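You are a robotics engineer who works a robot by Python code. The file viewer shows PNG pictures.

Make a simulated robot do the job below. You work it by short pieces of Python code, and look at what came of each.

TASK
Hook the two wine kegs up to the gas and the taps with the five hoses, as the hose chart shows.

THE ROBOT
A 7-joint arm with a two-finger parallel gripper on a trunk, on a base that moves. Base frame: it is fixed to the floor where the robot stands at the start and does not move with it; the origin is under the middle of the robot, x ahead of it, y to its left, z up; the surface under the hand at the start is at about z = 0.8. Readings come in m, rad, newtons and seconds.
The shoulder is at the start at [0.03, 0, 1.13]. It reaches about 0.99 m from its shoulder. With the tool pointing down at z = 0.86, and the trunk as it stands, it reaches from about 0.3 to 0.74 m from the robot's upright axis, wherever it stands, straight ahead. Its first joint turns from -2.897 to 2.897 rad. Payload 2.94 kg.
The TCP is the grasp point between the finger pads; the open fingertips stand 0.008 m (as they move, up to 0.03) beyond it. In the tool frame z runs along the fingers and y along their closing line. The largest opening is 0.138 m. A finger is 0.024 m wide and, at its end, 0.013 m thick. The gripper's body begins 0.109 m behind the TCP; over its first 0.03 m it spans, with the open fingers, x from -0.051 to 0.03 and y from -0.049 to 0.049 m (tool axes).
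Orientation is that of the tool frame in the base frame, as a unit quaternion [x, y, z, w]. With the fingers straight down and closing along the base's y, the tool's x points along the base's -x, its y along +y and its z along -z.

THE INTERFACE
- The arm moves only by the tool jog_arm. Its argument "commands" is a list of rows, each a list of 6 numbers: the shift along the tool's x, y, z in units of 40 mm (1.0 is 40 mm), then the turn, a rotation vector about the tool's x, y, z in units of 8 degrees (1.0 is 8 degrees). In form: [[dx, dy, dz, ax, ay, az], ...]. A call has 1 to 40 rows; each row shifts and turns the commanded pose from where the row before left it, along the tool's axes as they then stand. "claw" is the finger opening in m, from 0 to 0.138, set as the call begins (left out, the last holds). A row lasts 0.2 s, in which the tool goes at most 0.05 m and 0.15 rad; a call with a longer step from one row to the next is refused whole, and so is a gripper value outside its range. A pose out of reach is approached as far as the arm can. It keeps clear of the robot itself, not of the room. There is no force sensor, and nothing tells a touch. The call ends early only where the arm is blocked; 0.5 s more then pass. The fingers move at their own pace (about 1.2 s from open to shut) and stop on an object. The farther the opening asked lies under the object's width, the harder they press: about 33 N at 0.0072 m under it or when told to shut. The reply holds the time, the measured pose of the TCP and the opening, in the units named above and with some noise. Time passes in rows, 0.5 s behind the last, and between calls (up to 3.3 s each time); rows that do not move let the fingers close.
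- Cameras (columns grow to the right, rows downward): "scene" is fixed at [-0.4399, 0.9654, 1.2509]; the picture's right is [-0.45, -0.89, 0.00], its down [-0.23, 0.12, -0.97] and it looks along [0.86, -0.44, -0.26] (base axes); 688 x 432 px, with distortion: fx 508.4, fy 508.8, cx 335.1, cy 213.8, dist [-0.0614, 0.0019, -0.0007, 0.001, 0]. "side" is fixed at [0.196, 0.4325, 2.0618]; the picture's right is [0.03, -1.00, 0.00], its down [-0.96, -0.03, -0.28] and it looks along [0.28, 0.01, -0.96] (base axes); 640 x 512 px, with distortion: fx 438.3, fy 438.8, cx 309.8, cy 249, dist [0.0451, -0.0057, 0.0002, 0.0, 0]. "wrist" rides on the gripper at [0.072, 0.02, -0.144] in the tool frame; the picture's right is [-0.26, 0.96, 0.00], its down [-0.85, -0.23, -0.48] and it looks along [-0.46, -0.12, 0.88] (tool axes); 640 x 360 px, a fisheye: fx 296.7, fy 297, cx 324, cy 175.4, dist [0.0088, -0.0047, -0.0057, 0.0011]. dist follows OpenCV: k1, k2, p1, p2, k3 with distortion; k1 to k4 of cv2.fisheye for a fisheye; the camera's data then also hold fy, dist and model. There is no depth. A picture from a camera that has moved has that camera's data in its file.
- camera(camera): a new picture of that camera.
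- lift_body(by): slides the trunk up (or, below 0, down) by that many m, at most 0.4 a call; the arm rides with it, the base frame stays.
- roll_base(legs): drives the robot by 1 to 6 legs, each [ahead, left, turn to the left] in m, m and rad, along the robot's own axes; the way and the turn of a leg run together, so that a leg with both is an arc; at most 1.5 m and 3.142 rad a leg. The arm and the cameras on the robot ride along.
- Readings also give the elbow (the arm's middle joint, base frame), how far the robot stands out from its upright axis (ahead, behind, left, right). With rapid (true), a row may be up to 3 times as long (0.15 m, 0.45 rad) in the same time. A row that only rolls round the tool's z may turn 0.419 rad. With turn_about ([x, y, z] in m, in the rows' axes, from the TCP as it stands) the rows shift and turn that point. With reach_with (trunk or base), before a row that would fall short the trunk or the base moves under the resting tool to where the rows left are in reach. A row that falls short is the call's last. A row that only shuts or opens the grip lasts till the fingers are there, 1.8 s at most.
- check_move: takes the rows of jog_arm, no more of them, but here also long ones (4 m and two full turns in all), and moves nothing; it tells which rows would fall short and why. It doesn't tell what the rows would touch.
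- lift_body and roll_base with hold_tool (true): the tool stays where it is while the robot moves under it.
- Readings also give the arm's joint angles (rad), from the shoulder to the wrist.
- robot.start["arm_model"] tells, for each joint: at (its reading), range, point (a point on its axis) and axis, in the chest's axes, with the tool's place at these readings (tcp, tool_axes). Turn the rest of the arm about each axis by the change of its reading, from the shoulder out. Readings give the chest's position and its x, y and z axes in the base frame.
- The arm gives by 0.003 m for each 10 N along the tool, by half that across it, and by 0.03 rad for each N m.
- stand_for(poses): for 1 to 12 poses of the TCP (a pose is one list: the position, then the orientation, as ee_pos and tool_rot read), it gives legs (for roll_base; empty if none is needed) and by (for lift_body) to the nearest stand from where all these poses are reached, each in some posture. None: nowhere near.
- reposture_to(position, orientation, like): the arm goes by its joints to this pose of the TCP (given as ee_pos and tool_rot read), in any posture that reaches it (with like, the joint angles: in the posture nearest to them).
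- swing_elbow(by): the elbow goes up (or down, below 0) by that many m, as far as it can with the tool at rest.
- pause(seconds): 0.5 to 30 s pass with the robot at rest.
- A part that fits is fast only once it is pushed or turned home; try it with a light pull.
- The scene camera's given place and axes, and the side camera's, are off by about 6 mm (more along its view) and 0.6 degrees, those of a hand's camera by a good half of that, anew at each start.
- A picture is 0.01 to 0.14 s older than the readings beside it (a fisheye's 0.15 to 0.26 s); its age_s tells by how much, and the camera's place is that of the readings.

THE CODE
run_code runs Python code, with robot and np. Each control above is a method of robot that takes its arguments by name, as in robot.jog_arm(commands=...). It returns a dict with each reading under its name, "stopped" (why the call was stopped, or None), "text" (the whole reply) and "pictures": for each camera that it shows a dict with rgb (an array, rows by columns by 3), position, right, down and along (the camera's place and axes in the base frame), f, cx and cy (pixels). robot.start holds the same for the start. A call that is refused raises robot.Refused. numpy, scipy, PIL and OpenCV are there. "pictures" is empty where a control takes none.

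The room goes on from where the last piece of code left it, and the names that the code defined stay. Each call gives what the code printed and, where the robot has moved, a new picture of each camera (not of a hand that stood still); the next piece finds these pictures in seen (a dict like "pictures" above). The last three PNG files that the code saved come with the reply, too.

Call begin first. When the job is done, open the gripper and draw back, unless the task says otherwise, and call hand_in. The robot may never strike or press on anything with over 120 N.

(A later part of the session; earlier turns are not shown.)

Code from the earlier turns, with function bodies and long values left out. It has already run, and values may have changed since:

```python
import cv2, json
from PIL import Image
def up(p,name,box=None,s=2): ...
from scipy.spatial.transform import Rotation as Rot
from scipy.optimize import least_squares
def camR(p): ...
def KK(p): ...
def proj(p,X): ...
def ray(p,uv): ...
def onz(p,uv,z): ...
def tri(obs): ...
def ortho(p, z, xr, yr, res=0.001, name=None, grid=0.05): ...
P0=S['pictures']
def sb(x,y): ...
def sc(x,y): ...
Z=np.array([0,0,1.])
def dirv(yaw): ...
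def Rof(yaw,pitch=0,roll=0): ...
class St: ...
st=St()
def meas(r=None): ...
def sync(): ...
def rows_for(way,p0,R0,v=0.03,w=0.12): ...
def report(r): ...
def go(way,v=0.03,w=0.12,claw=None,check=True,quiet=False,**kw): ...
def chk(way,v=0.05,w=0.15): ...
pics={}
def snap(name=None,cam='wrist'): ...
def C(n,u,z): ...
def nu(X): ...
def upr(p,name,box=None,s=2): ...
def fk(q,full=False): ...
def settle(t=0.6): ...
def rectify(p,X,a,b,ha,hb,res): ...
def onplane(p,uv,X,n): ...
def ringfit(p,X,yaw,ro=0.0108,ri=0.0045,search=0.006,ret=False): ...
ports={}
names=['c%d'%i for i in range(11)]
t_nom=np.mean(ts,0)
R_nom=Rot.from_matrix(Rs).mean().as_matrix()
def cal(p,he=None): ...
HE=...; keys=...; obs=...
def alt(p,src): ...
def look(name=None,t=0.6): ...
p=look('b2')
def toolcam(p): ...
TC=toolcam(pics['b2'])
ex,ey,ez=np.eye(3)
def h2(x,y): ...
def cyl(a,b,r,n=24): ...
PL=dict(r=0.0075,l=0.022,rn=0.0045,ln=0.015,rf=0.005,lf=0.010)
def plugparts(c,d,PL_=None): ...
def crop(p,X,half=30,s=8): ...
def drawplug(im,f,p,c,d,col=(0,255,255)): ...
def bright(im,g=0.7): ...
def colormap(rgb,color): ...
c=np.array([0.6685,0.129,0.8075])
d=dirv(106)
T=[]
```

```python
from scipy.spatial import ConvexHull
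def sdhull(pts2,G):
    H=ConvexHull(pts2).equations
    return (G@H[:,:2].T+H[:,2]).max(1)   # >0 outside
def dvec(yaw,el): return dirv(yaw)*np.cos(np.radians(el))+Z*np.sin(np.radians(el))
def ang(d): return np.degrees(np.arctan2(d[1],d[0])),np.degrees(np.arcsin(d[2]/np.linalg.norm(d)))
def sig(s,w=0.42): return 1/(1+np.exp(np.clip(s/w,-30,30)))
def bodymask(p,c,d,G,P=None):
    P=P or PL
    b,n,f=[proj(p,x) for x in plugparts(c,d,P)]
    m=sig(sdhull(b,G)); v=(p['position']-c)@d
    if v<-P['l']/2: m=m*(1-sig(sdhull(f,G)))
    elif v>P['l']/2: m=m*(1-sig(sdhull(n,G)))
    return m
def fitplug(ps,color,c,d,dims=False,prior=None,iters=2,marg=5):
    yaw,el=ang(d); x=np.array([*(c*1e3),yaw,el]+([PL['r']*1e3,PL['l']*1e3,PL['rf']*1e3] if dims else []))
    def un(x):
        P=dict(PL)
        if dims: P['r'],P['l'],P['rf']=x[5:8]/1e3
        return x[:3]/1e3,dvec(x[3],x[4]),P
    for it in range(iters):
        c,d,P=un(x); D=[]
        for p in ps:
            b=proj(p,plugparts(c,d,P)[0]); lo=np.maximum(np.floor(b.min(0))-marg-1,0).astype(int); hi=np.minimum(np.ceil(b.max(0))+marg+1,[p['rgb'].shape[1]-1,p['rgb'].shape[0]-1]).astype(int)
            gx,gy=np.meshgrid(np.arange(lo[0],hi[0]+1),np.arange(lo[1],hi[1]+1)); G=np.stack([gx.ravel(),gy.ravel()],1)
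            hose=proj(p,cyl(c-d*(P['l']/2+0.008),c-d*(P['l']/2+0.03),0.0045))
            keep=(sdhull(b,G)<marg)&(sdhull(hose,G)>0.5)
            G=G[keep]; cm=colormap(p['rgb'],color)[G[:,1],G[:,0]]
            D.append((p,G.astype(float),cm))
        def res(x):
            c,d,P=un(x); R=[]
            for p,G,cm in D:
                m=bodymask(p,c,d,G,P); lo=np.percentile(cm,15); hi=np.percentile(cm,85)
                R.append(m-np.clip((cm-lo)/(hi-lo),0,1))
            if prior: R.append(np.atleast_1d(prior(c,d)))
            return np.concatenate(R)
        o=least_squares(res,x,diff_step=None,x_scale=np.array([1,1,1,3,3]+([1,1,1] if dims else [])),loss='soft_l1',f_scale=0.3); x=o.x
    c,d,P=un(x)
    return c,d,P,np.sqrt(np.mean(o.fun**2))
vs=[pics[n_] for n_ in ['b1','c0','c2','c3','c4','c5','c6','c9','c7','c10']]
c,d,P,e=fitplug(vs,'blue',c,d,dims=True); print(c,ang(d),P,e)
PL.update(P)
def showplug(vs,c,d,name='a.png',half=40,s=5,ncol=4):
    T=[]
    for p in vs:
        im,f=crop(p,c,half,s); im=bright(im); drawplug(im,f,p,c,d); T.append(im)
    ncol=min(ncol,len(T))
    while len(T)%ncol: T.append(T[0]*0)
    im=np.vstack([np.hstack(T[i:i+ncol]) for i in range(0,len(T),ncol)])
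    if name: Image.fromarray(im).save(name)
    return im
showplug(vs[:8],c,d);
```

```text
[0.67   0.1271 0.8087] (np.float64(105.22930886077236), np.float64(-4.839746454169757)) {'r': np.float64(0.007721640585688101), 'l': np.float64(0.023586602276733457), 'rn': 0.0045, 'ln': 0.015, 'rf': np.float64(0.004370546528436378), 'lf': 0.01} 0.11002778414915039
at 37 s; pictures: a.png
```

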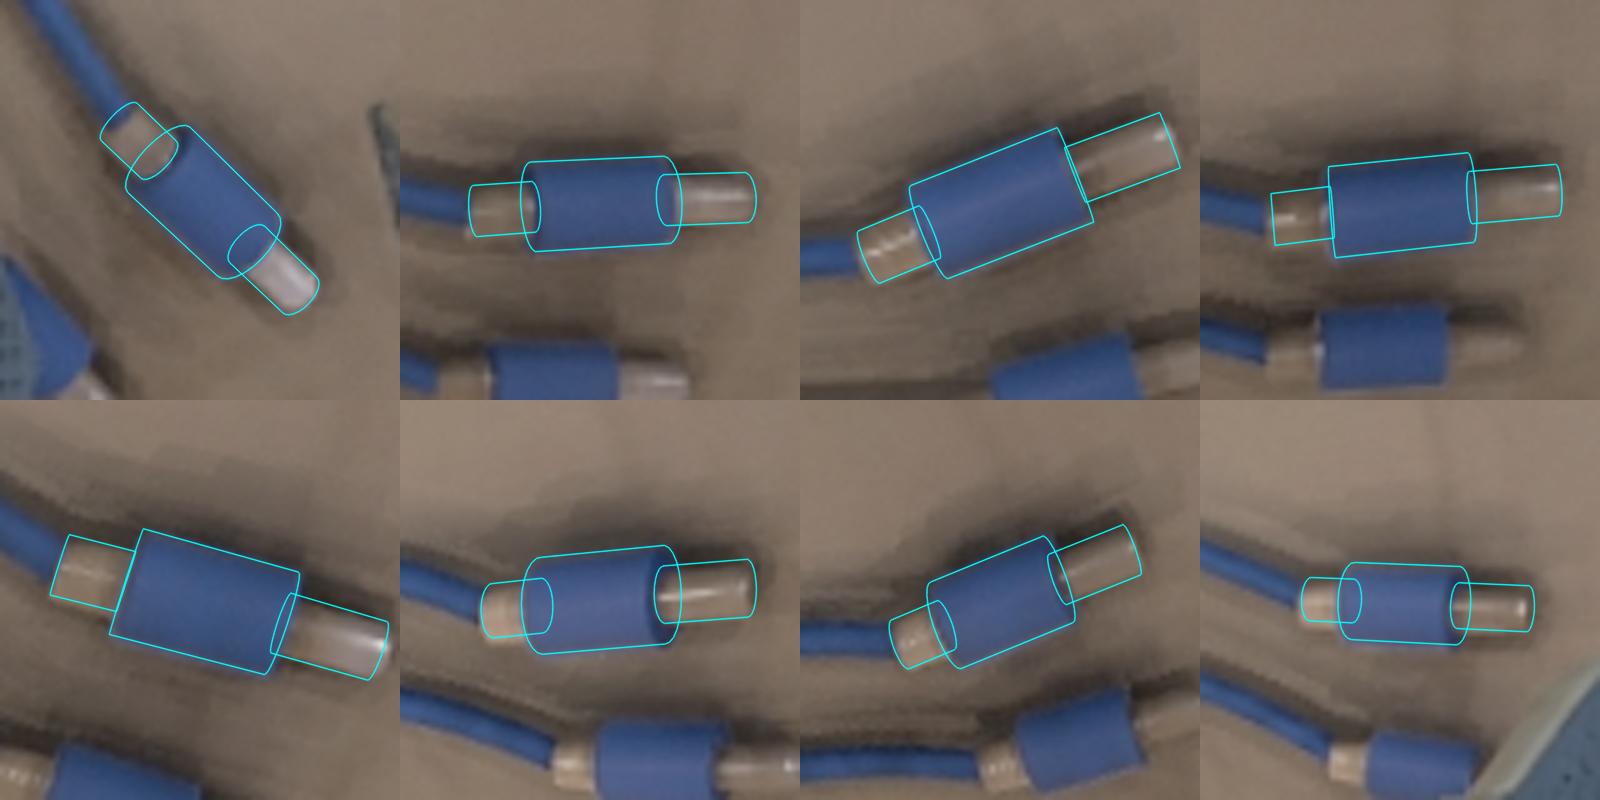

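```python
PL.update(r=0.0077,l=0.0236,rn=0.0045,ln=0.0145,rf=0.0046,lf=0.010)
YAW=44.0; N=dirv(YAW); U=dirv(YAW-90)
way=[(np.array([0.56,0.12,1.05]),Rof(60,5)),(C(0.50,0.02,1.15),Rof(YAW,0))]
go(way,claw=0.138); look('l0')
go((C(0.60,-0.12,1.14),Rof(YAW,-10))); look('l1')
go((C(0.52,-0.35,1.14),Rof(YAW,0))); look('l2')
go((C(0.40,-0.18,1.14),Rof(YAW+15,0))); look('l3')
Image.fromarray(np.vstack([np.hstack([pics['l0']['rgb'],pics['l1']['rgb']]),np.hstack([pics['l2']['rgb'],pics['l3']['rgb']])])).save('a.png')
def orthoC(p,z,nr,ur,res=0.001,name=None,grid=0.05,g=0.8):
    ns=np.arange(nr[1],nr[0],-res); us=np.arange(ur[0],ur[1],res)
    Ug,Ng=np.meshgrid(us,ns); P=Ng[...,None]*N+Ug[...,None]*U+z*Z
    uv=proj(p,P).astype(np.float32)
    im=bright(cv2.remap(p['rgb'],uv[...,0],uv[...,1],cv2.INTER_CUBIC),g)
    if grid:
        ov=im.copy()
        for x in np.arange(np.ceil(nr[0]/grid)*grid,nr[1],grid):
            r=int(round((nr[1]-x)/res)); cv2.line(ov,(0,r),(im.shape[1],r),(255,255,255),1)
            for I in (im,ov): cv2.putText(I,'%.2f'%x,(0,r-2),0,0.45,(0,255,255),1)
        for y in np.arange(np.ceil(ur[0]/grid)*grid,ur[1],grid):
            c=int(round((y-ur[0])/res)); cv2.line(ov,(c,0),(c,im.shape[0]),(255,255,255),1)
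            for I in (im,ov): cv2.putText(I,'%.2f'%y,(c+2,12),0,0.45,(0,255,255),1)
        im=cv2.addWeighted(im,0.75,ov,0.25,0)
    if name: Image.fromarray(im).save(name)
    return im
orthoC(pics['l0'],0.8,(0.25,1.0),(-0.7,0.75),0.001,'b.png',0.1)
orthoC(P0['side'],0.8,(0.25,1.0),(-0.7,0.75),0.001,'c.png',0.1);
```

```text
t=41.4 pos [0.3737 0.3367 1.1509] err mm [0.1 3.8 0.9] rot err deg [ 0.15 -0.06 -0.21] w 0.1382 q [-0.74  0.28  0.04  1.52 -0.01  1.35  0.02] 
t=43.8 pos [0.3489 0.5063 1.1392] err mm [ 0.7  3.2 -0.8] rot err deg [ 0.1   0.19 -0.27] w 0.1382 q [-0.96  0.88  0.1   0.57 -0.03  1.86  0.26] 
t=46.7 pos [0.1322 0.6132 1.1394] err mm [ 1.3  0.2 -0.6] rot err deg [-0.13  0.32 -0.06] w 0.1382 q [-1.36  0.76  0.12  0.78 -0.08  1.61  0.67] 
t=50.0 pos [0.1623 0.4089 1.1404] err mm [-0.4  1.6  0.4] rot err deg [ 0.37 -0.19  0.23] w 0.1382 q [-0.6   0.18  0.74  1.73 -0.13  1.27  0.34]
at 51 s; pictures: scene, wrist, side, a.png, b.png, c.png
```

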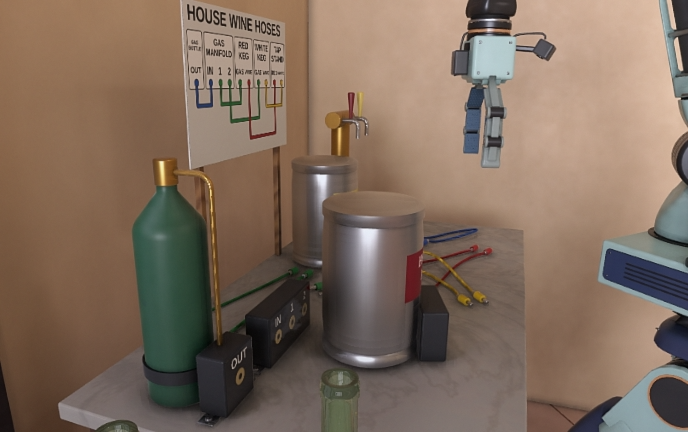

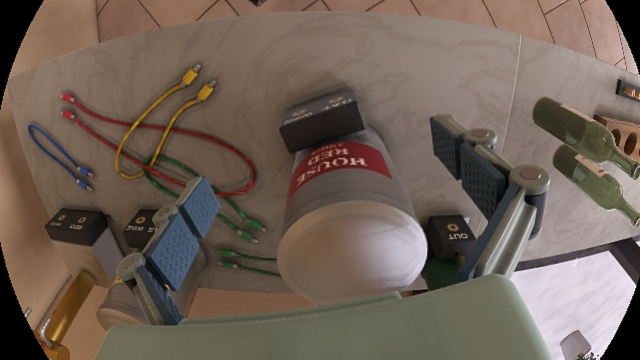

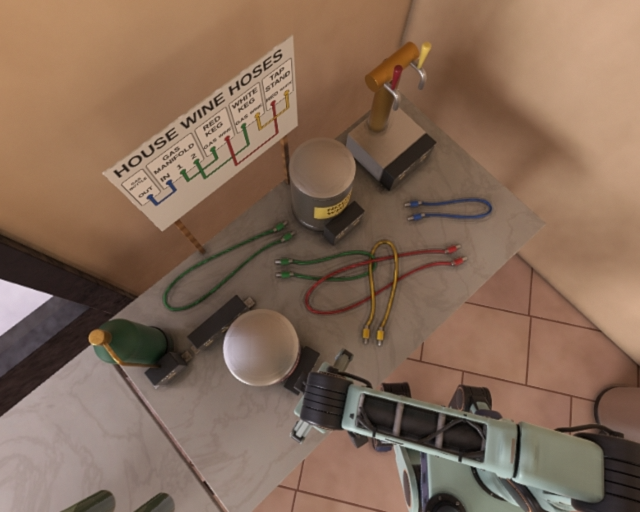

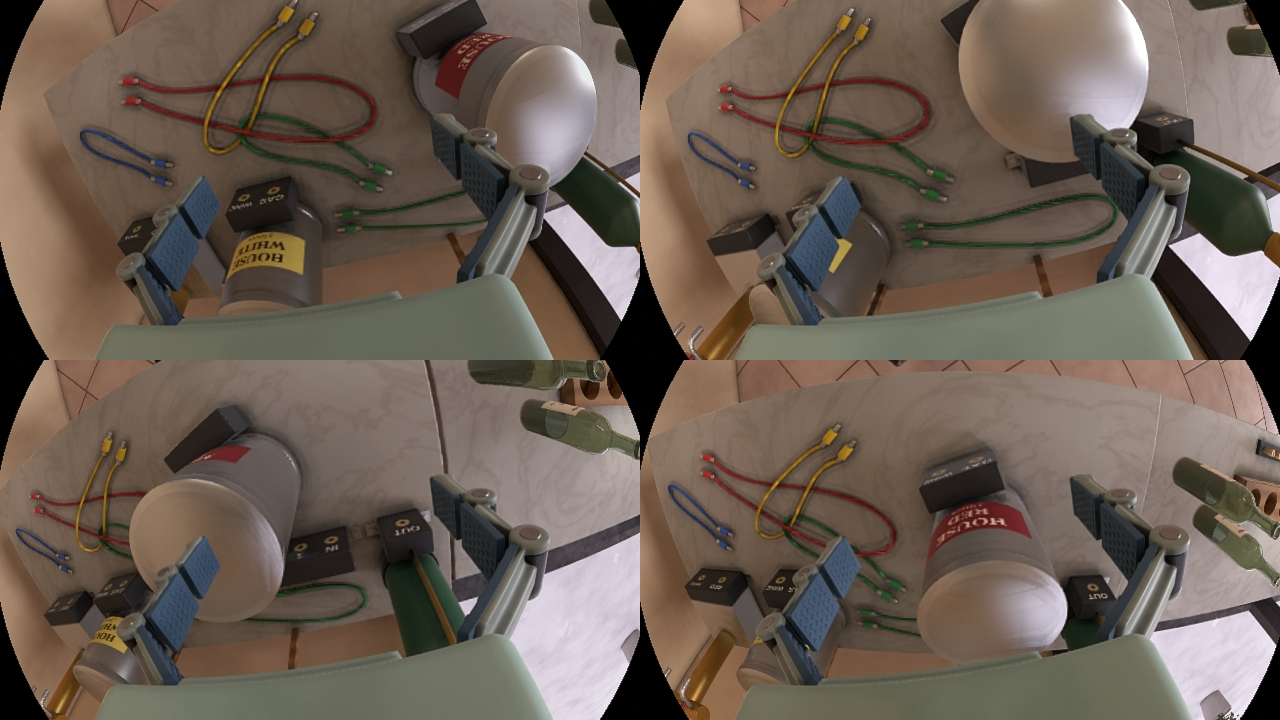

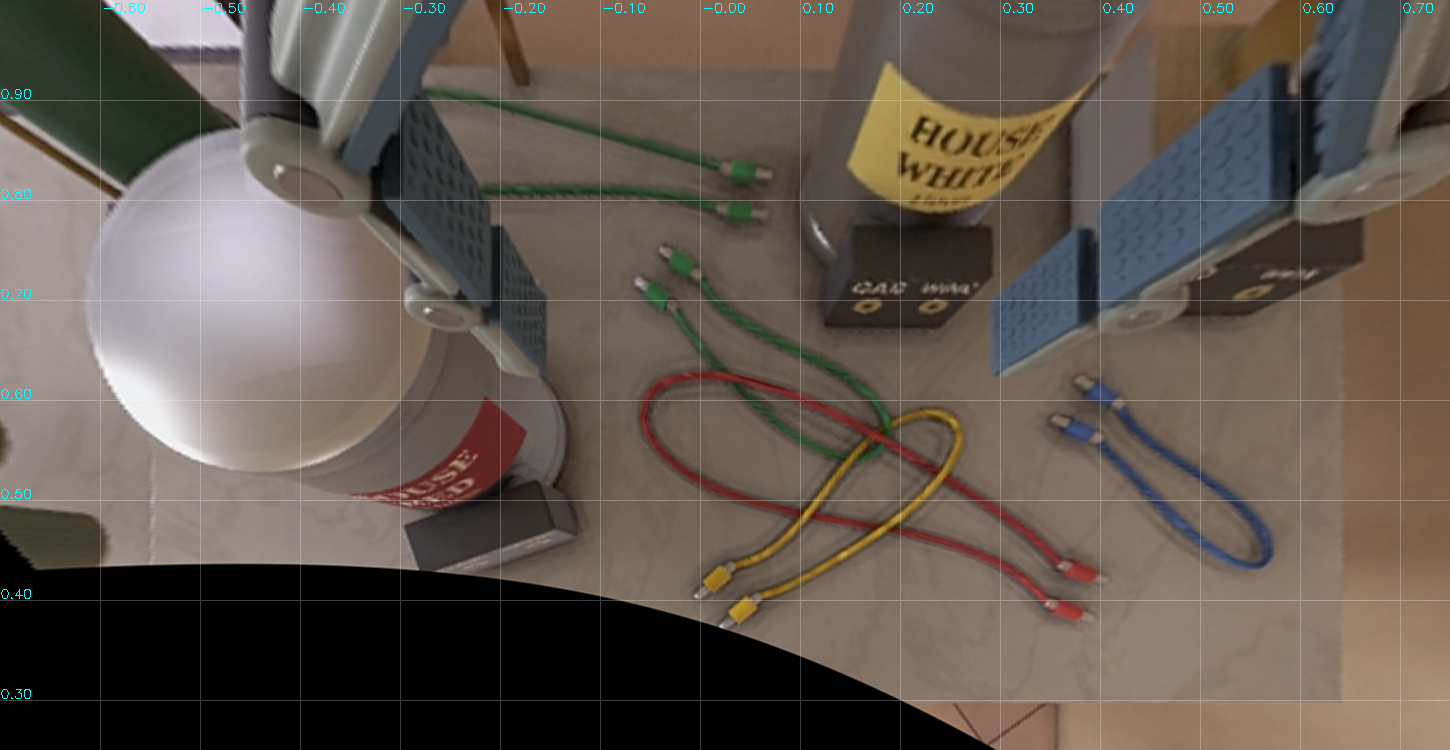

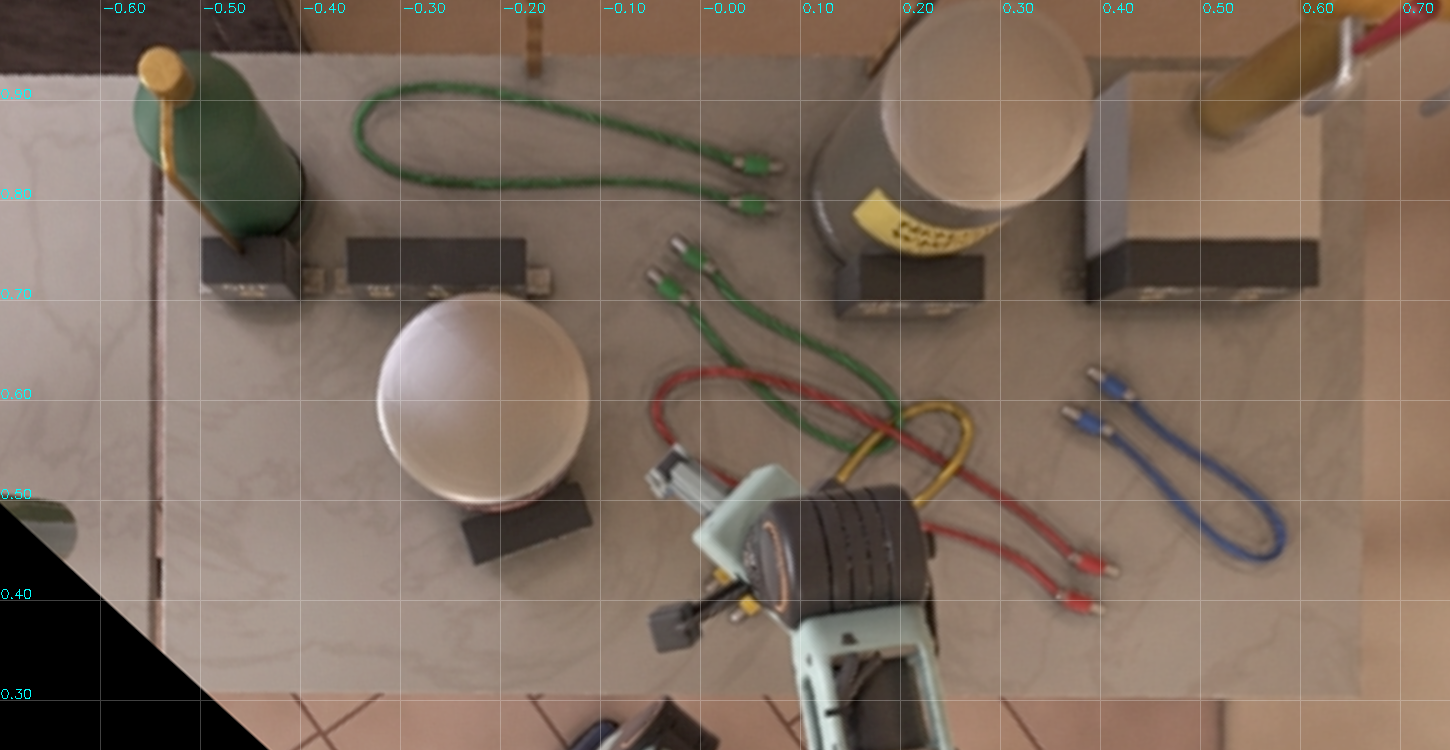

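```python
plugs={}
init={'YA':('yellow',0.390,0.043,180,['l0','l1','l3','s1']),'YB':('yellow',0.420,0.016,180,['l0','l1','l3','s1']),
'RF':('red',0.428,0.380,-62,['l0','c10','c9','s1']),'RN':('red',0.390,0.365,-62,['l0','c10','s1','l3']),
'B1':('blue',0.570,0.374,105,['b1','c0','c2','c4','c9']),'B2':('blue',0.607,0.398,100,['c0','c1','c2','c4','c5']),
'SF':('green',0.738,-0.020,95,['l0','l1','c8','c7','c6']),'SN':('green',0.706,-0.045,92,['l0','l1','c8','c7','c6']),
'LN':('green',0.788,0.040,-50,['l0','l1','l3','s1','s2']),'LF':('green',0.828,0.048,-55,['l0','l1','l3','s1','s2'])}
T=[]
for k,(col,n_,u_,yw,vn) in init.items():
    vs=[pics[a] for a in vn]
    c,d,P,e=fitplug(vs,col,C(n_,u_,0.808),dirv(yw),prior=lambda c,d:[(c[2]-0.808)*500,d[2]*5])
    plugs[k]=(c,d,col); print(k,nu(c),np.round(ang(d),1),round(e,3))
    T.append(showplug(vs[:3],c,d,None,20,5,3))
Image.fromarray(np.vstack([np.hstack(T[i:i+2]) for i in range(0,10,2)])).save('a.png')
```

```text
YA [0.3927 0.0418 0.8073] [175.5  -1.8] 0.168
YB [0.4227 0.0164 0.8066] [176.8  -1.4] 0.17
RF [0.4311 0.3769 0.8076] [-66.3  -0.6] 0.131
RN [0.3937 0.3649 0.8053] [-67.9   1. ] 0.163
B1 [0.5701 0.3739 0.8088] [105.7  -4.3] 0.11
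B2 [0.607  0.3978 0.8073] [101.7  -1.8] 0.102
SF [ 0.7318 -0.0169  0.8087] [99.1  0.6] 0.153
SN [ 0.7002 -0.0407  0.8088] [97.6  0.1] 0.172
LN [0.7843 0.0387 0.8083] [-54.5   1.5] 0.173
LF [0.8238 0.0422 0.8079] [-55.6   1.2] 0.171
at 51 s; pictures: a.png
```

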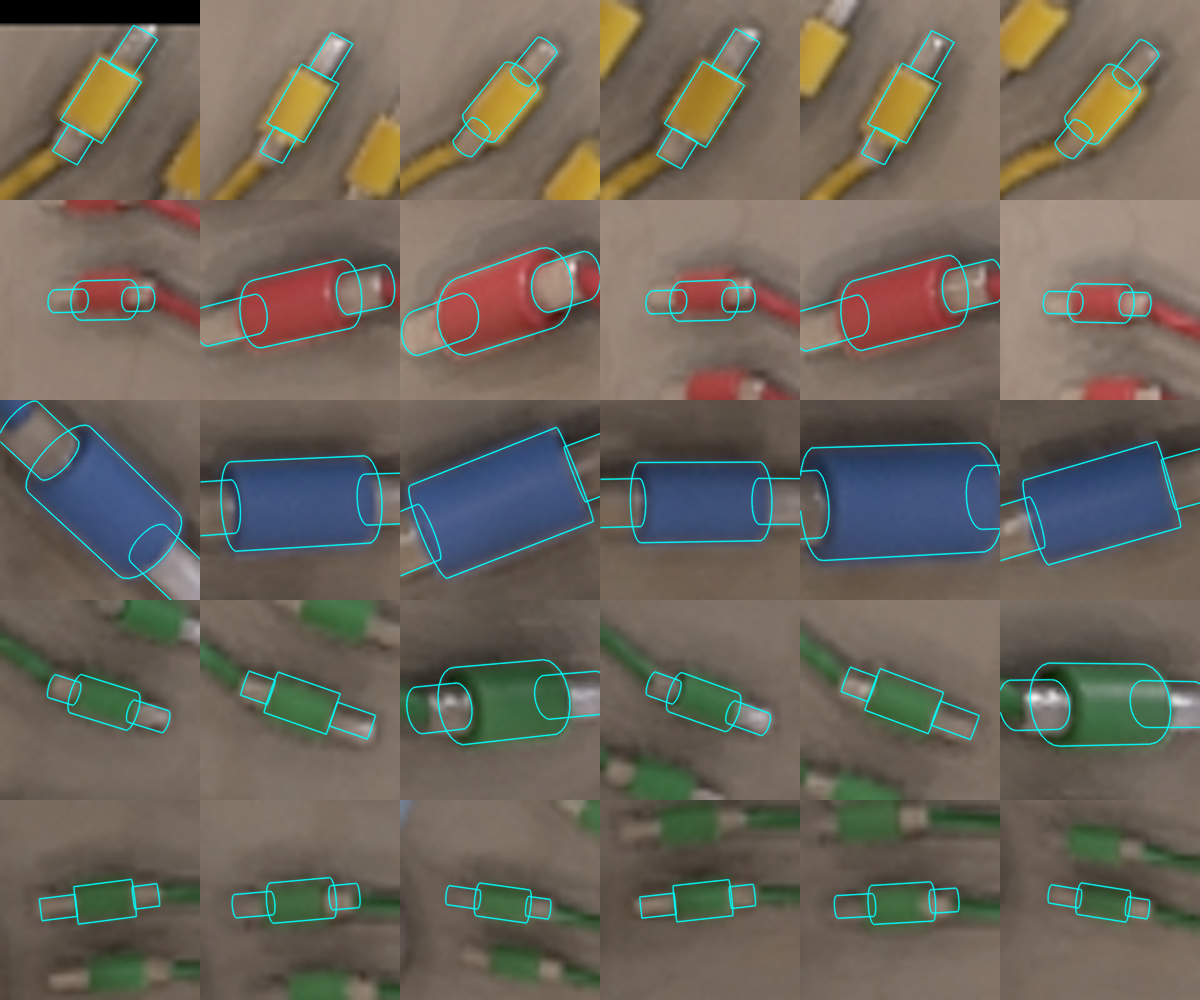

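```python
sd=robot.camera(camera='side')['pictures']['side']; sd0=sd
acc=[sd['rgb'].astype(float)]+[robot.camera(camera='side')['pictures']['side']['rgb'].astype(float) for i in range(3)]
sd0=dict(sd); sd0['rgb']=np.mean(acc,0).astype(np.uint8)
ob=[]
for k,(c,d,col) in plugs.items():
    c0=c+N*0.004+U*0.01
    c2,d2,P,e=fitplug([sd0],col,c0,d,prior=lambda cc,dd:[(cc[2]-0.808)*5000,dd[2]*50,np.cross(dd,d)[2]*20],marg=3,iters=3)
    print(k,np.round((nu(c2)-nu(c))*1e3,1),round(e,2)); ob.append((c,proj(sd0,c2)))
def adj(p,he):
    q=dict(p); R=camR(p); q['position']=p['position']+R@he[:3]; q['right'],q['down'],q['along']=(R@Rot.from_rotvec(he[3:6]).as_matrix()).T; return q
o=least_squares(lambda h:np.concatenate([np.ravel([proj(adj(sd0,h),c)-uv for c,uv in ob]),h[:3]/0.008*0.3,h[3:]/0.01*0.3]),np.zeros(6),x_scale=0.001,loss='soft_l1',f_scale=0.5)
HS=o.x; print(HS,np.round(o.fun[:-6],2))
def side(): return adj(robot.camera(camera='side')['pictures']['side'],HS)
SD0=adj(sd0,HS)
orthoC(SD0,1.05,(0.44,0.68),(-0.33,-0.09),0.0003,'a.png',0.02)
orthoC(SD0,0.88,(0.40,0.78),(-0.52,-0.09),0.0004,'b.png',0.02);
orthoC(pics['l3'],0.88,(0.38,0.56),(-0.30,-0.09),0.0003,'c.png',0.02);
```

```text
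YA [6.8 9.8 0.7] 0.23
YB [7.1 9.6 1.4] 0.2
RF [5.8 9.4 0.4] 0.11
RN [5.8 7.9 2.7] 0.1
B1 [ 6.8 10.7 -0.8] 0.08
B2 [ 5.6 10.2  0.7] 0.08
SF [ 7.9 10.6 -0.7] 0.09
SN [ 8.6 10.  -0.8] 0.1
LN [ 8.9 11.1 -0.3] 0.1
LF [ 8.8 11.2  0.1] 0.1
[-0.007   0.007  -0.0001 -0.0041  0.0033 -0.0045] [-0.25  0.12 -0.16  0.1  -0.02 -0.08  0.04 -0.16  0.18  0.05 -0.05 -0.2  -0.1  -0.1   0.19 -0.02  0.11  0.18  0.06  0.13]
at 51 s; pictures: a.png, b.png, c.png
```

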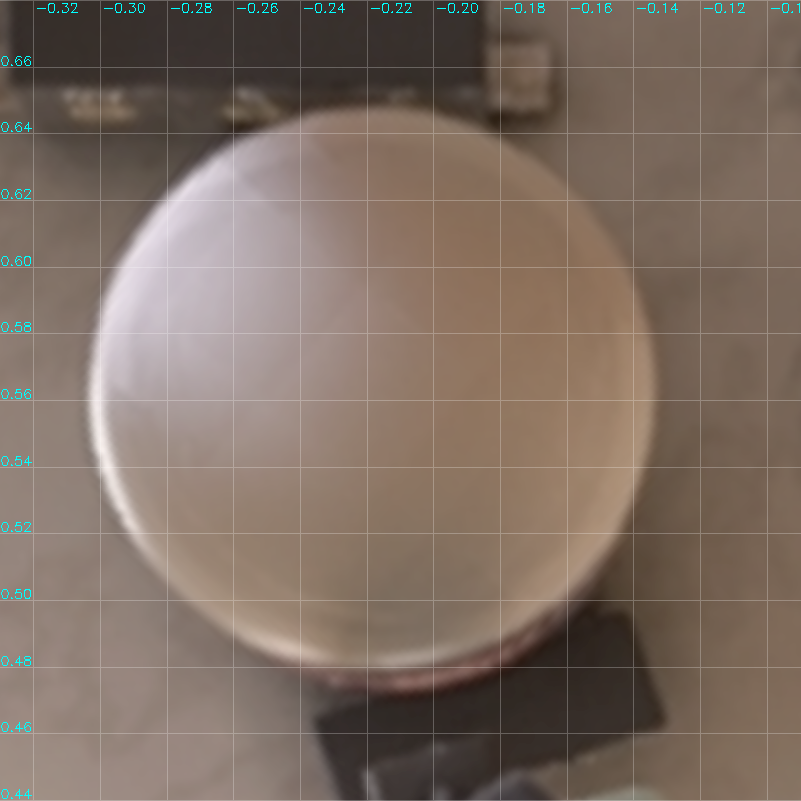

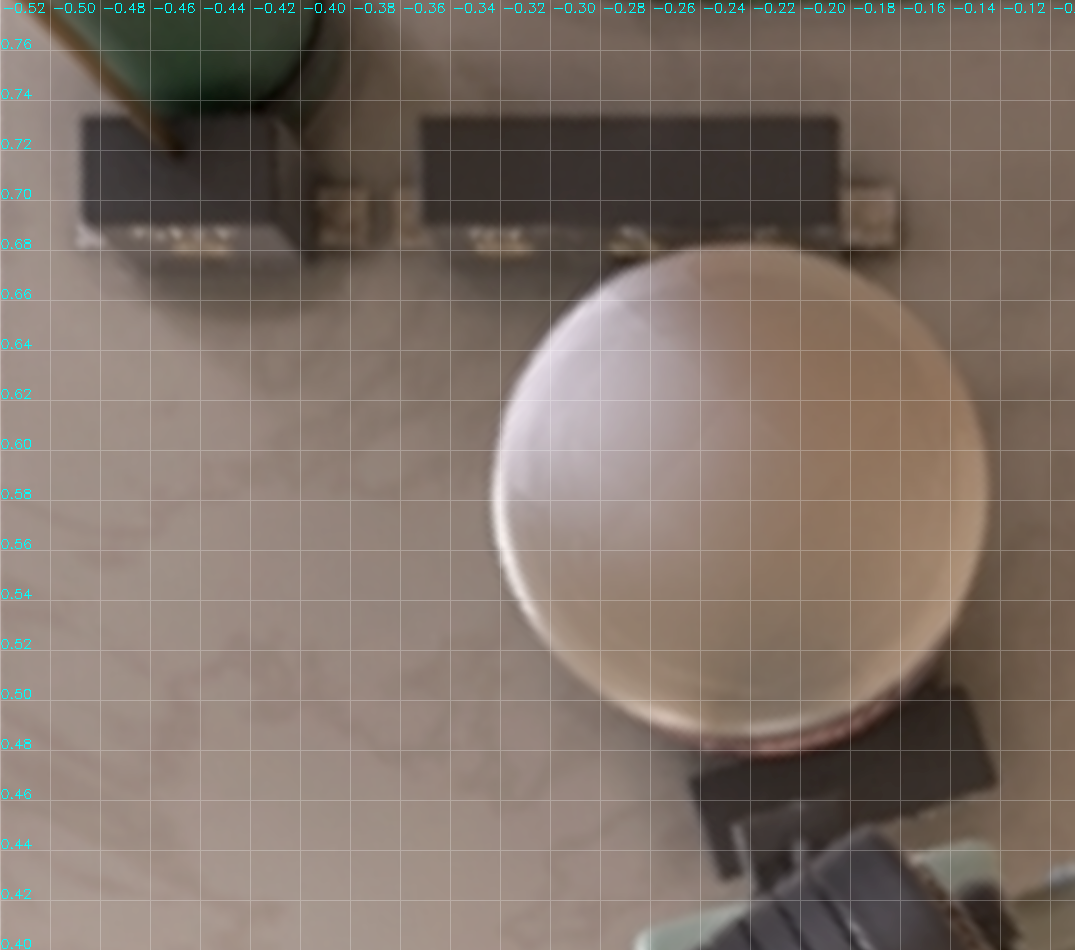

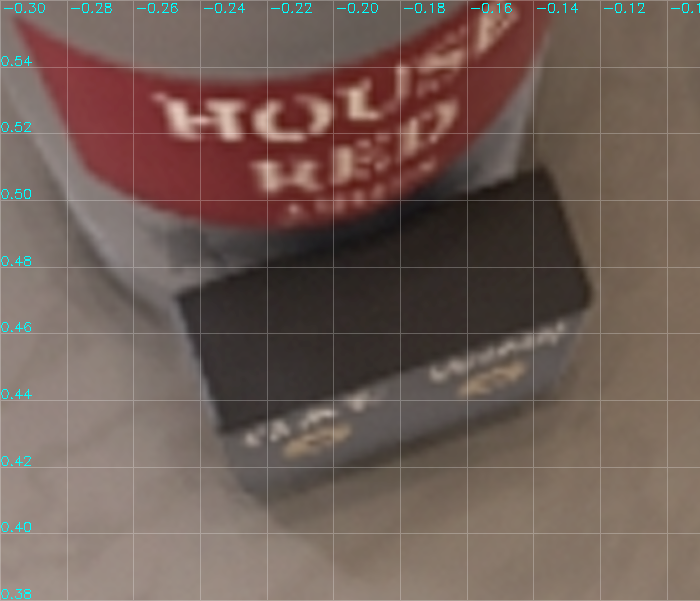

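```python
KEG0=C(0.563,-0.218,0.8)
go((C(0.45,-0.02,1.14),Rof(YAW+30,0)))
def base_by(dn,du):
    h=st.last['robot x, y, heading'][2]; v=N*dn+U*du
    p0,R0=meas(); ch0=np.array(st.last['chest position'])
    r=robot.roll_base(legs=[[float(v[0]*np.cos(h)+v[1]*np.sin(h)),float(-v[0]*np.sin(h)+v[1]*np.cos(h)),0.0]]); st.last=r
    print(r['text']); settle(1.0); sync(); print('chest',nu(st.last['chest position']),'tool moved',nu(meas()[0]-p0))
base_by(-0.005,0.15)
p=look('m0')
for k,yw in [('WG',44),('WW',44),('TR',44),('TW',44)]:
    try:
        uv,s_,z,q=ringfit(p,ports[k],44,ro=0.012,ri=0.00475,search=0.01); print(k,uv-proj(p,ports[k]),s_,z)
    except Exception as e: print(e)
```

```text
t=52.2 pos [0.3137 0.3295 1.1398] err mm [ 3.9  2.5 -0.2] rot err deg [-0.05  0.25 -0.01] w 0.1382 q [-0.32  0.19  0.62  1.71 -0.11  1.29 -0.33] 
clock: 54.0
ee_pos: [0.4095, 0.2216, 1.14]
tool_rot: [-0.601, 0.799, 0.0, -0.002]
gripper_width: 0.1382
joint angles: [-0.318, 0.187, 0.62, 1.709, -0.113, 1.285, -0.328]
elbow: [0.2105, -0.0572, 1.4805]
trunk travel left (down, up): [-0.351, 0.103]
robot x, y, heading: [0.0931, -0.107, -0.0]
stands out: [0.405, 0.283, 0.382, 0.283]
chest position: [0.0966, -0.1068, 1.13]
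chest axes: [[1.0, -0.0016, 0.0], [0.0016, 1.0, 0.0001], [0.0, -0.0001, 1.0]]
chest [-0.0046  0.1443  1.13  ] tool moved [-0.006   0.1446  0.0002]
WG [ 0.9901 -0.2348] 0.9025473594665527 [-1.6179  1.4281 11.947   3.5769  7.759  49.2763  1.6064]
WW [ 1.0676 -0.2256] 0.9020839333534241 [-1.6436  1.4818 11.9522  3.5106  8.0949 48.3267  1.6684]
TR [ 1.3258 -0.498 ] 0.8894495368003845 [-1.5276  2.7709 11.7846  3.5381 11.376  47.7223  1.7504]
TW [ 1.4209 -0.5037] 0.8589354753494263 [-1.6451  3.0674 12.1653  2.3876  7.2148 52.4011  2.1866]
at 56 s; pictures: scene, wrist, side
```

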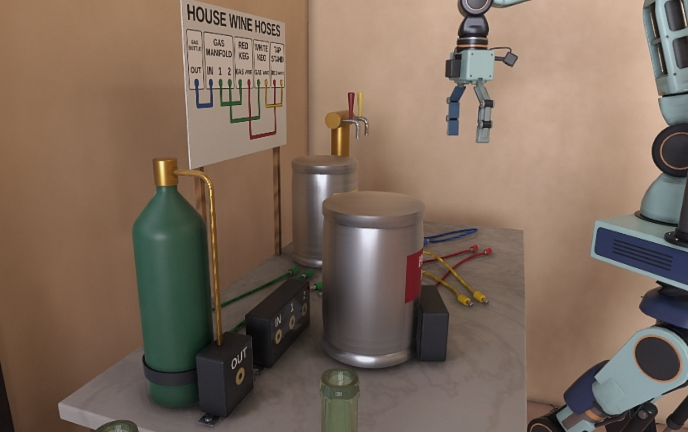

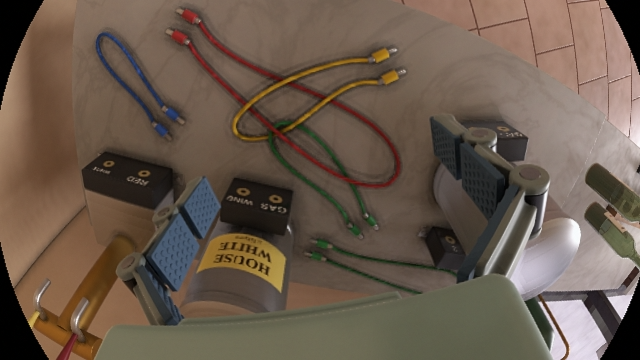

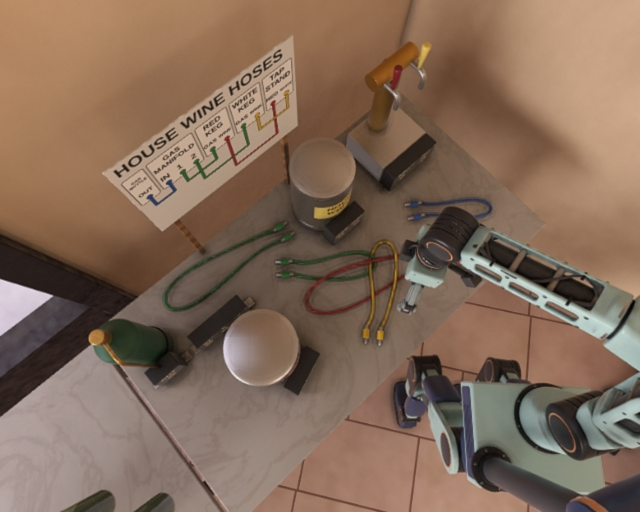

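```python
PITCH=13
def toolpose():
    return cal(robot.camera(camera='wrist')['pictures']['wrist'])['tool']
def resync(verbose=False):
    # take the present (free-air) pose as the aim
    settle(0.5); pc,Rc=toolpose(); pe,Re=meas()
    p=(pc+pe)/2; R=Rot.from_matrix([Rc,Re]).mean().as_matrix()
    if verbose: print('resync',np.round((p-st.p)*1e3,1),np.round(np.degrees(Rot.from_matrix(R@st.R.T).as_rotvec()),2))
    st.p,st.R=p,R
R=Rof(105,PITCH)
go([(C(0.50,0.30,1.0),R),(C(0.51,0.37,0.86),R)],claw=0.016); resync(True)
go((C(0.51,0.37,0.838),R),v=0.01)
for z in np.arange(0.837,0.8265,-0.001):
    go((C(0.51,0.37,z),R),quiet=True); settle(0.5); pc,Rc=toolpose(); pe,Re=meas()
    print(round(z,4),pe[2],round(pc[2],4),np.round(np.degrees(Rot.from_matrix(Rc@R.T).as_rotvec()),2),st.last['gripper_width'])
    if pc[2]-z>0.0018: break
go((C(0.51,0.37,0.88),R),claw=0.034)
```

```text
t=58.9 pos [0.6232 0.0896 0.8615] err mm [-0.7  1.5  1.5] rot err deg [ 0.    0.17 -0.01] w 0.0163 q [ 0.09  0.83  0.48  1.65 -0.18  0.73 -1.44] 
resync [0.2 1.1 1.5] [-0.02  0.11 -0.02]
t=60.5 pos [0.6249 0.0896 0.8363] err mm [ 1.   1.5 -1.7] rot err deg [-0.    0.19 -0.17] w 0.0163 q [ 0.07  0.88  0.47  1.65 -0.2   0.69 -1.44] 
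0.837 0.8348 0.8368 [ 0.03 -0.04  0.01] 0.0163
0.836 0.8347 0.8342 [-0.01  0.07 -0.05] 0.0163
0.835 0.8341 0.8343 [-0.01  0.06 -0.08] 0.0163
0.834 0.8315 0.8304 [-0.1   0.03 -0.08] 0.0163
0.833 0.8316 0.8308 [ 0.01  0.12 -0.03] 0.0163
0.832 0.8316 0.8308 [ 0.01  0.13 -0.04] 0.0163
0.831 0.8318 0.8313 [ 0.02  0.09 -0.02] 0.0157
0.83 0.8318 0.8312 [ 0.02  0.06 -0.02] 0.0157
0.829 0.8317 0.8312 [ 0.01  0.05 -0.02] 0.0157
t=69.8 pos [0.6253 0.0902 0.8791] err mm [ 1.4  2.1 -0.9] rot err deg [-0.07  0.08 -0.02] w 0.0339 q [ 0.09  0.8   0.5   1.65 -0.18  0.76 -1.43]
at 70 s; pictures: scene, wrist, side
```

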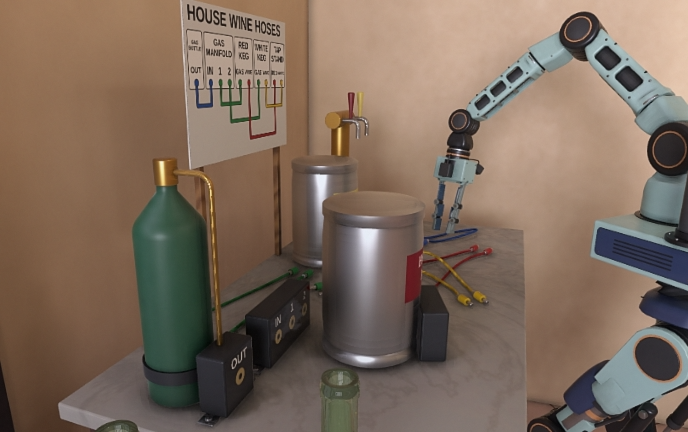

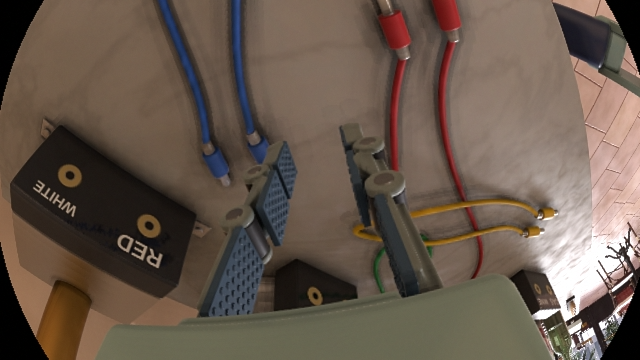

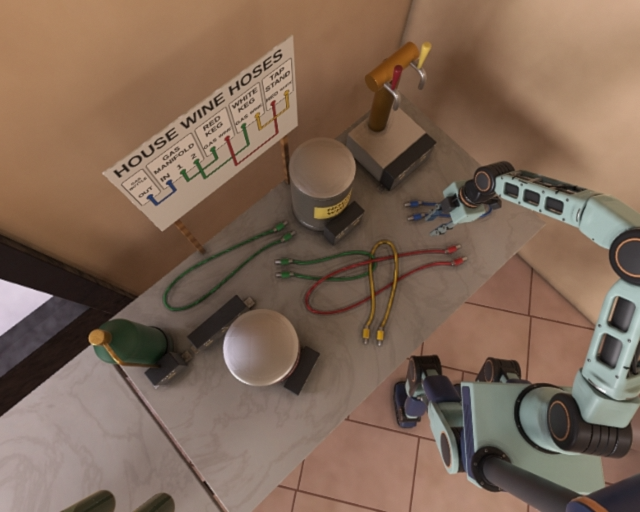

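```python
ZG=0.832; GZ=0.0245; BACK=0.004
def grasp_pose(c,d,pitch=PITCH,dyaw=0):
    yaw=ang(d)[0]; R=Rof(yaw+dyaw,pitch); g=c-dirv(yaw)*BACK
    zg=0.8+0.0291*np.cos(np.radians(pitch))+0.012*np.sin(np.radians(pitch))+0.0005
    L=(zg-0.808)/np.cos(np.radians(pitch))
    p=g-R[:,2]*L; p[2]=zg
    return p,R
tprior=lambda c,d:[(c[2]-0.808)*1000,d[2]*8]
def hover(k,h=0.045,claw=0.036,via=None,pitch=PITCH):
    c,d,col=plugs[k]; p,R=grasp_pose(c,d,pitch)
    go((via or [])+[(p+Z*h,R)],claw=claw); resync()
    v=look('h_'+k); 
    c2,d2,P,e=fitplug([v],col,c,d,prior=tprior,iters=3)
    print(k,'moved',np.round((nu(c2)-nu(c))*1e3,1),np.round(ang(d2),1),'was',np.round(ang(d),1),round(e,3)); plugs[k]=(c2,d2,col)
    return v
def descend(k,pitch=PITCH,dyaw=0):
    c,d,col=plugs[k]; p,R=grasp_pose(c,d,pitch,dyaw)
    go([(p+Z*0.02,R)],v=0.015,quiet=True); go((p,R),v=0.008)
    return look('d_'+k)
v=hover('B1'); a=showplug([v],*plugs['B1'][:2],None,50,6)
v=descend('B1'); b=showplug([v],*plugs['B1'][:2],None,50,6)
Image.fromarray(np.hstack([a,b])).save('a.png')
pt,Rt=v['tool']; print('plug in tool',Rt.T@(plugs['B1'][0]-pt),Rt.T@plugs['B1'][1])
```

```text
t=70.7 pos [0.6708 0.1168 0.8752] err mm [-1.6 -1.1 -1.4] rot err deg [-0.13  0.05  0.29] w 0.0355 q [ 0.01  0.92  0.48  1.4  -0.2   0.88 -1.43] 
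B1 moved [ 1.9 -0.8 -0.8] [107.2  -4.7] was [105.7  -4.3] 0.1
t=73.5 pos [0.6736 0.1211 0.8312] err mm [ 0.2  1.1 -0.4] rot err deg [-0.06  0.2  -0.33] w 0.0354 q [-0.    1.    0.47  1.38 -0.22  0.83 -1.44] 
plug in tool [-0.0027  0.0024  0.0251] [-0.9526  0.0065  0.3041]
at 74 s; pictures: scene, wrist, side, a.png
```

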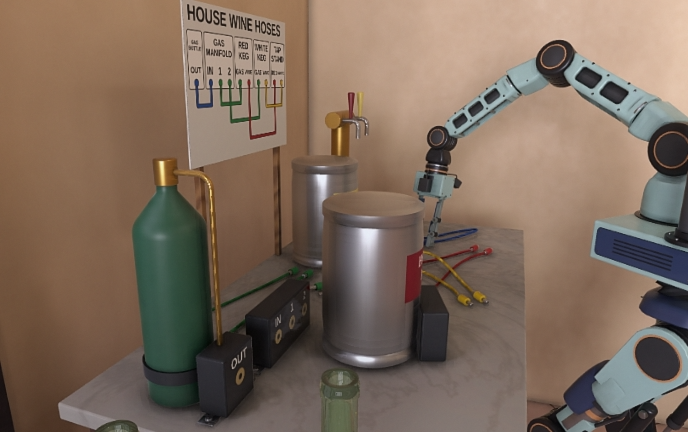

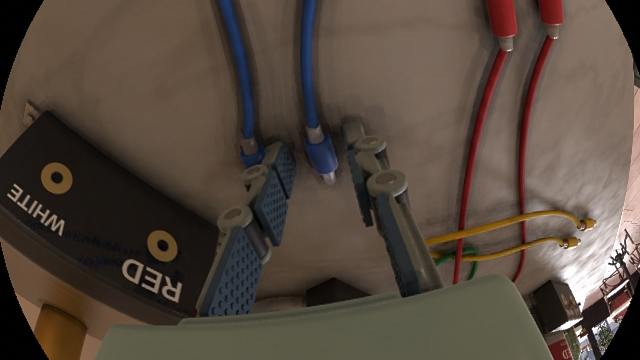

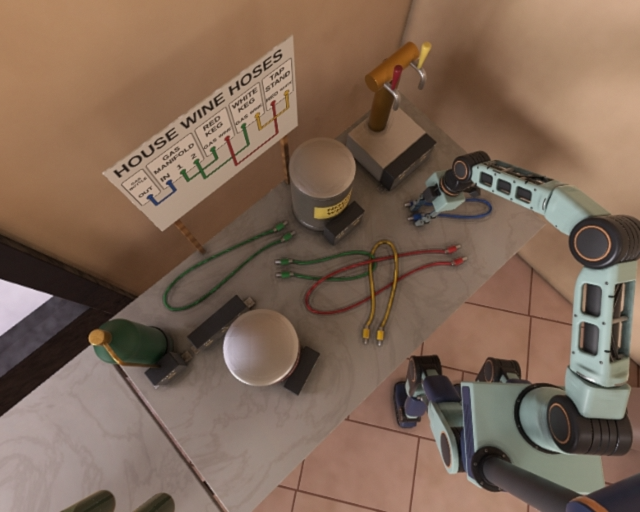

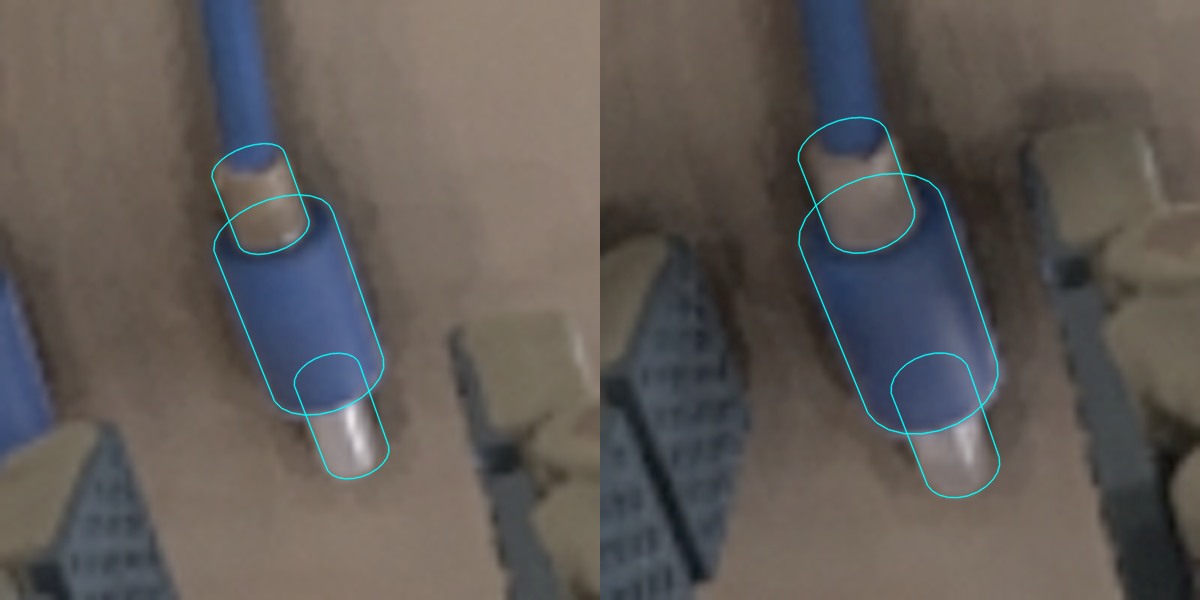

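```python
def grip(w,n=3):
    r=robot.jog_arm(commands=[[0]*6]*n,claw=w); st.last=r; settle(0.5); print('width',st.last['gripper_width'],r['stopped'])
grip(0.0)
v1=look('g1')
go((st.p+Z*0.04,None),v=0.01)
v2=look('g2')
def held0(v,cT,dT):
    pt,Rt=v['tool']; return pt+Rt@cT,Rt@dT
cT=np.array([-0.0027,0.001,0.0251]); dT=np.array([-0.9526,0,0.3041])
Image.fromarray(np.hstack([showplug([v],*held0(v,cT,dT),None,40,8) for v in (v1,v2)])).save('a.png')
```

```text
width 0.016 None
t=77.6 pos [0.6716 0.1192 0.8714] err mm [-1.8 -0.8 -0.2] rot err deg [-0.04  0.04 -0.35] w 0.016 q [ 0.01  0.94  0.49  1.39 -0.21  0.88 -1.44]
at 78 s; pictures: scene, wrist, side, a.png
```

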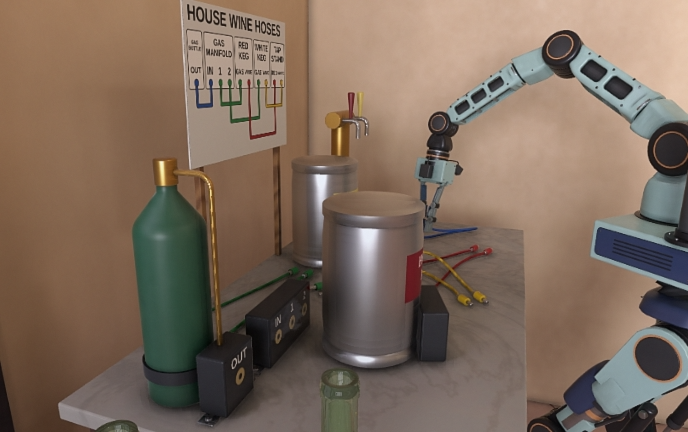

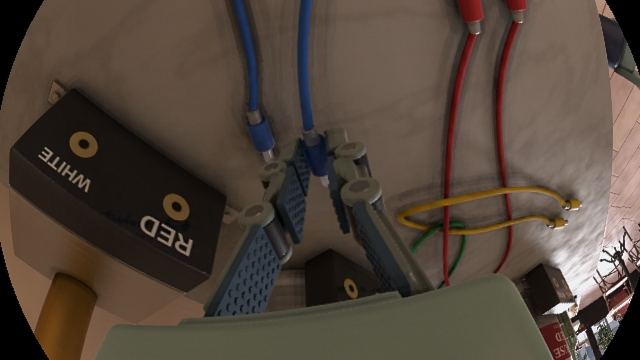

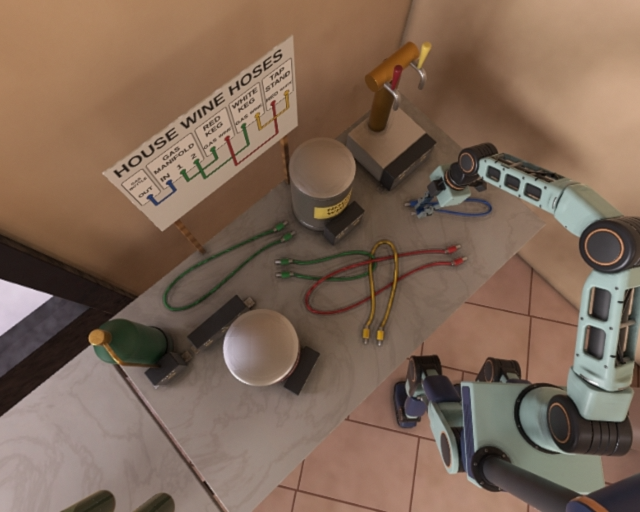

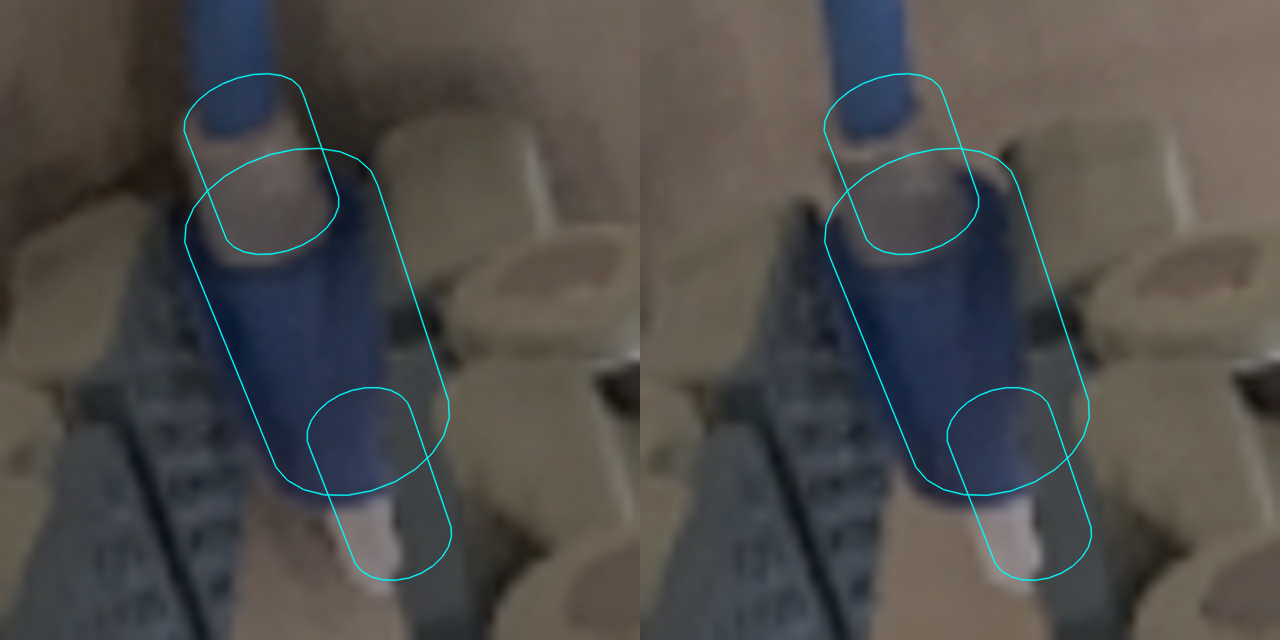

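```python
way=[(C(0.52,0.42,1.0),Rof(100,15)),(C(0.50,0.42,1.2),Rof(80,25)),(C(0.47,0.38,1.40),Rof(60,35)),(C(0.42,0.25,1.43),Rof(44,35))]
chk(way)
go(way,v=0.02,w=0.08); settle(2.0)
```

```text
every row is in reach
t=86.4 pos [0.533  0.0839 1.4136] err mm [ 57.2 -28.  -16.4] rot err deg [ 0.42 -0.24  7.44] w 0.016 q [ 0.02 -0.11  0.2   1.36  0.42  1.42 -0.68] STOP: stopped in row 36: the arm was blocked (arm near the robot's body); the commanded pose is now the measured one
clock: 86.4
ee_pos: [0.533, 0.0839, 1.4136]
tool_rot: [-0.413, 0.858, 0.133, 0.274]
gripper_width: 0.016
joint angles: [0.021, -0.113, 0.199, 1.358, 0.421, 1.415, -0.679]
elbow: [0.1176, -0.0997, 1.496]
joints allow a turn about the tool's z of: [0.698, -2.269]
trunk travel left (down, up): [-0.352, 0.102]
robot x, y, heading: [0.0934, -0.1073, -0.0]
stands out: [0.467, 0.283, 0.283, 0.283]
chest position: [0.0966, -0.1069, 1.1305]
chest axes: [[1.0, -0.0016, 0.0004], [0.0016, 1.0, -0.0001], [-0.0004, 0.0001, 1.0]]
stopped in row 36: the arm was blocked (arm near the robot's body); the commanded pose is now the measured one
Traceback (most recent call last):
  File "code20", line 4, in <module>
    go(way,v=0.02,w=0.08); settle(2.0)
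    ~~^^^^^^^^^^^^^^^^^^^
  File "code3", line 40, in go
    st.p,st.R=p,R; report(r); print(r['text']); sync(); raise RuntimeError('stopped')
                                                        ^^^^^^^^^^^^^^^^^^^^^^^^^^^^^
RuntimeError: stopped
at 86 s; pictures: scene, wrist, side
```

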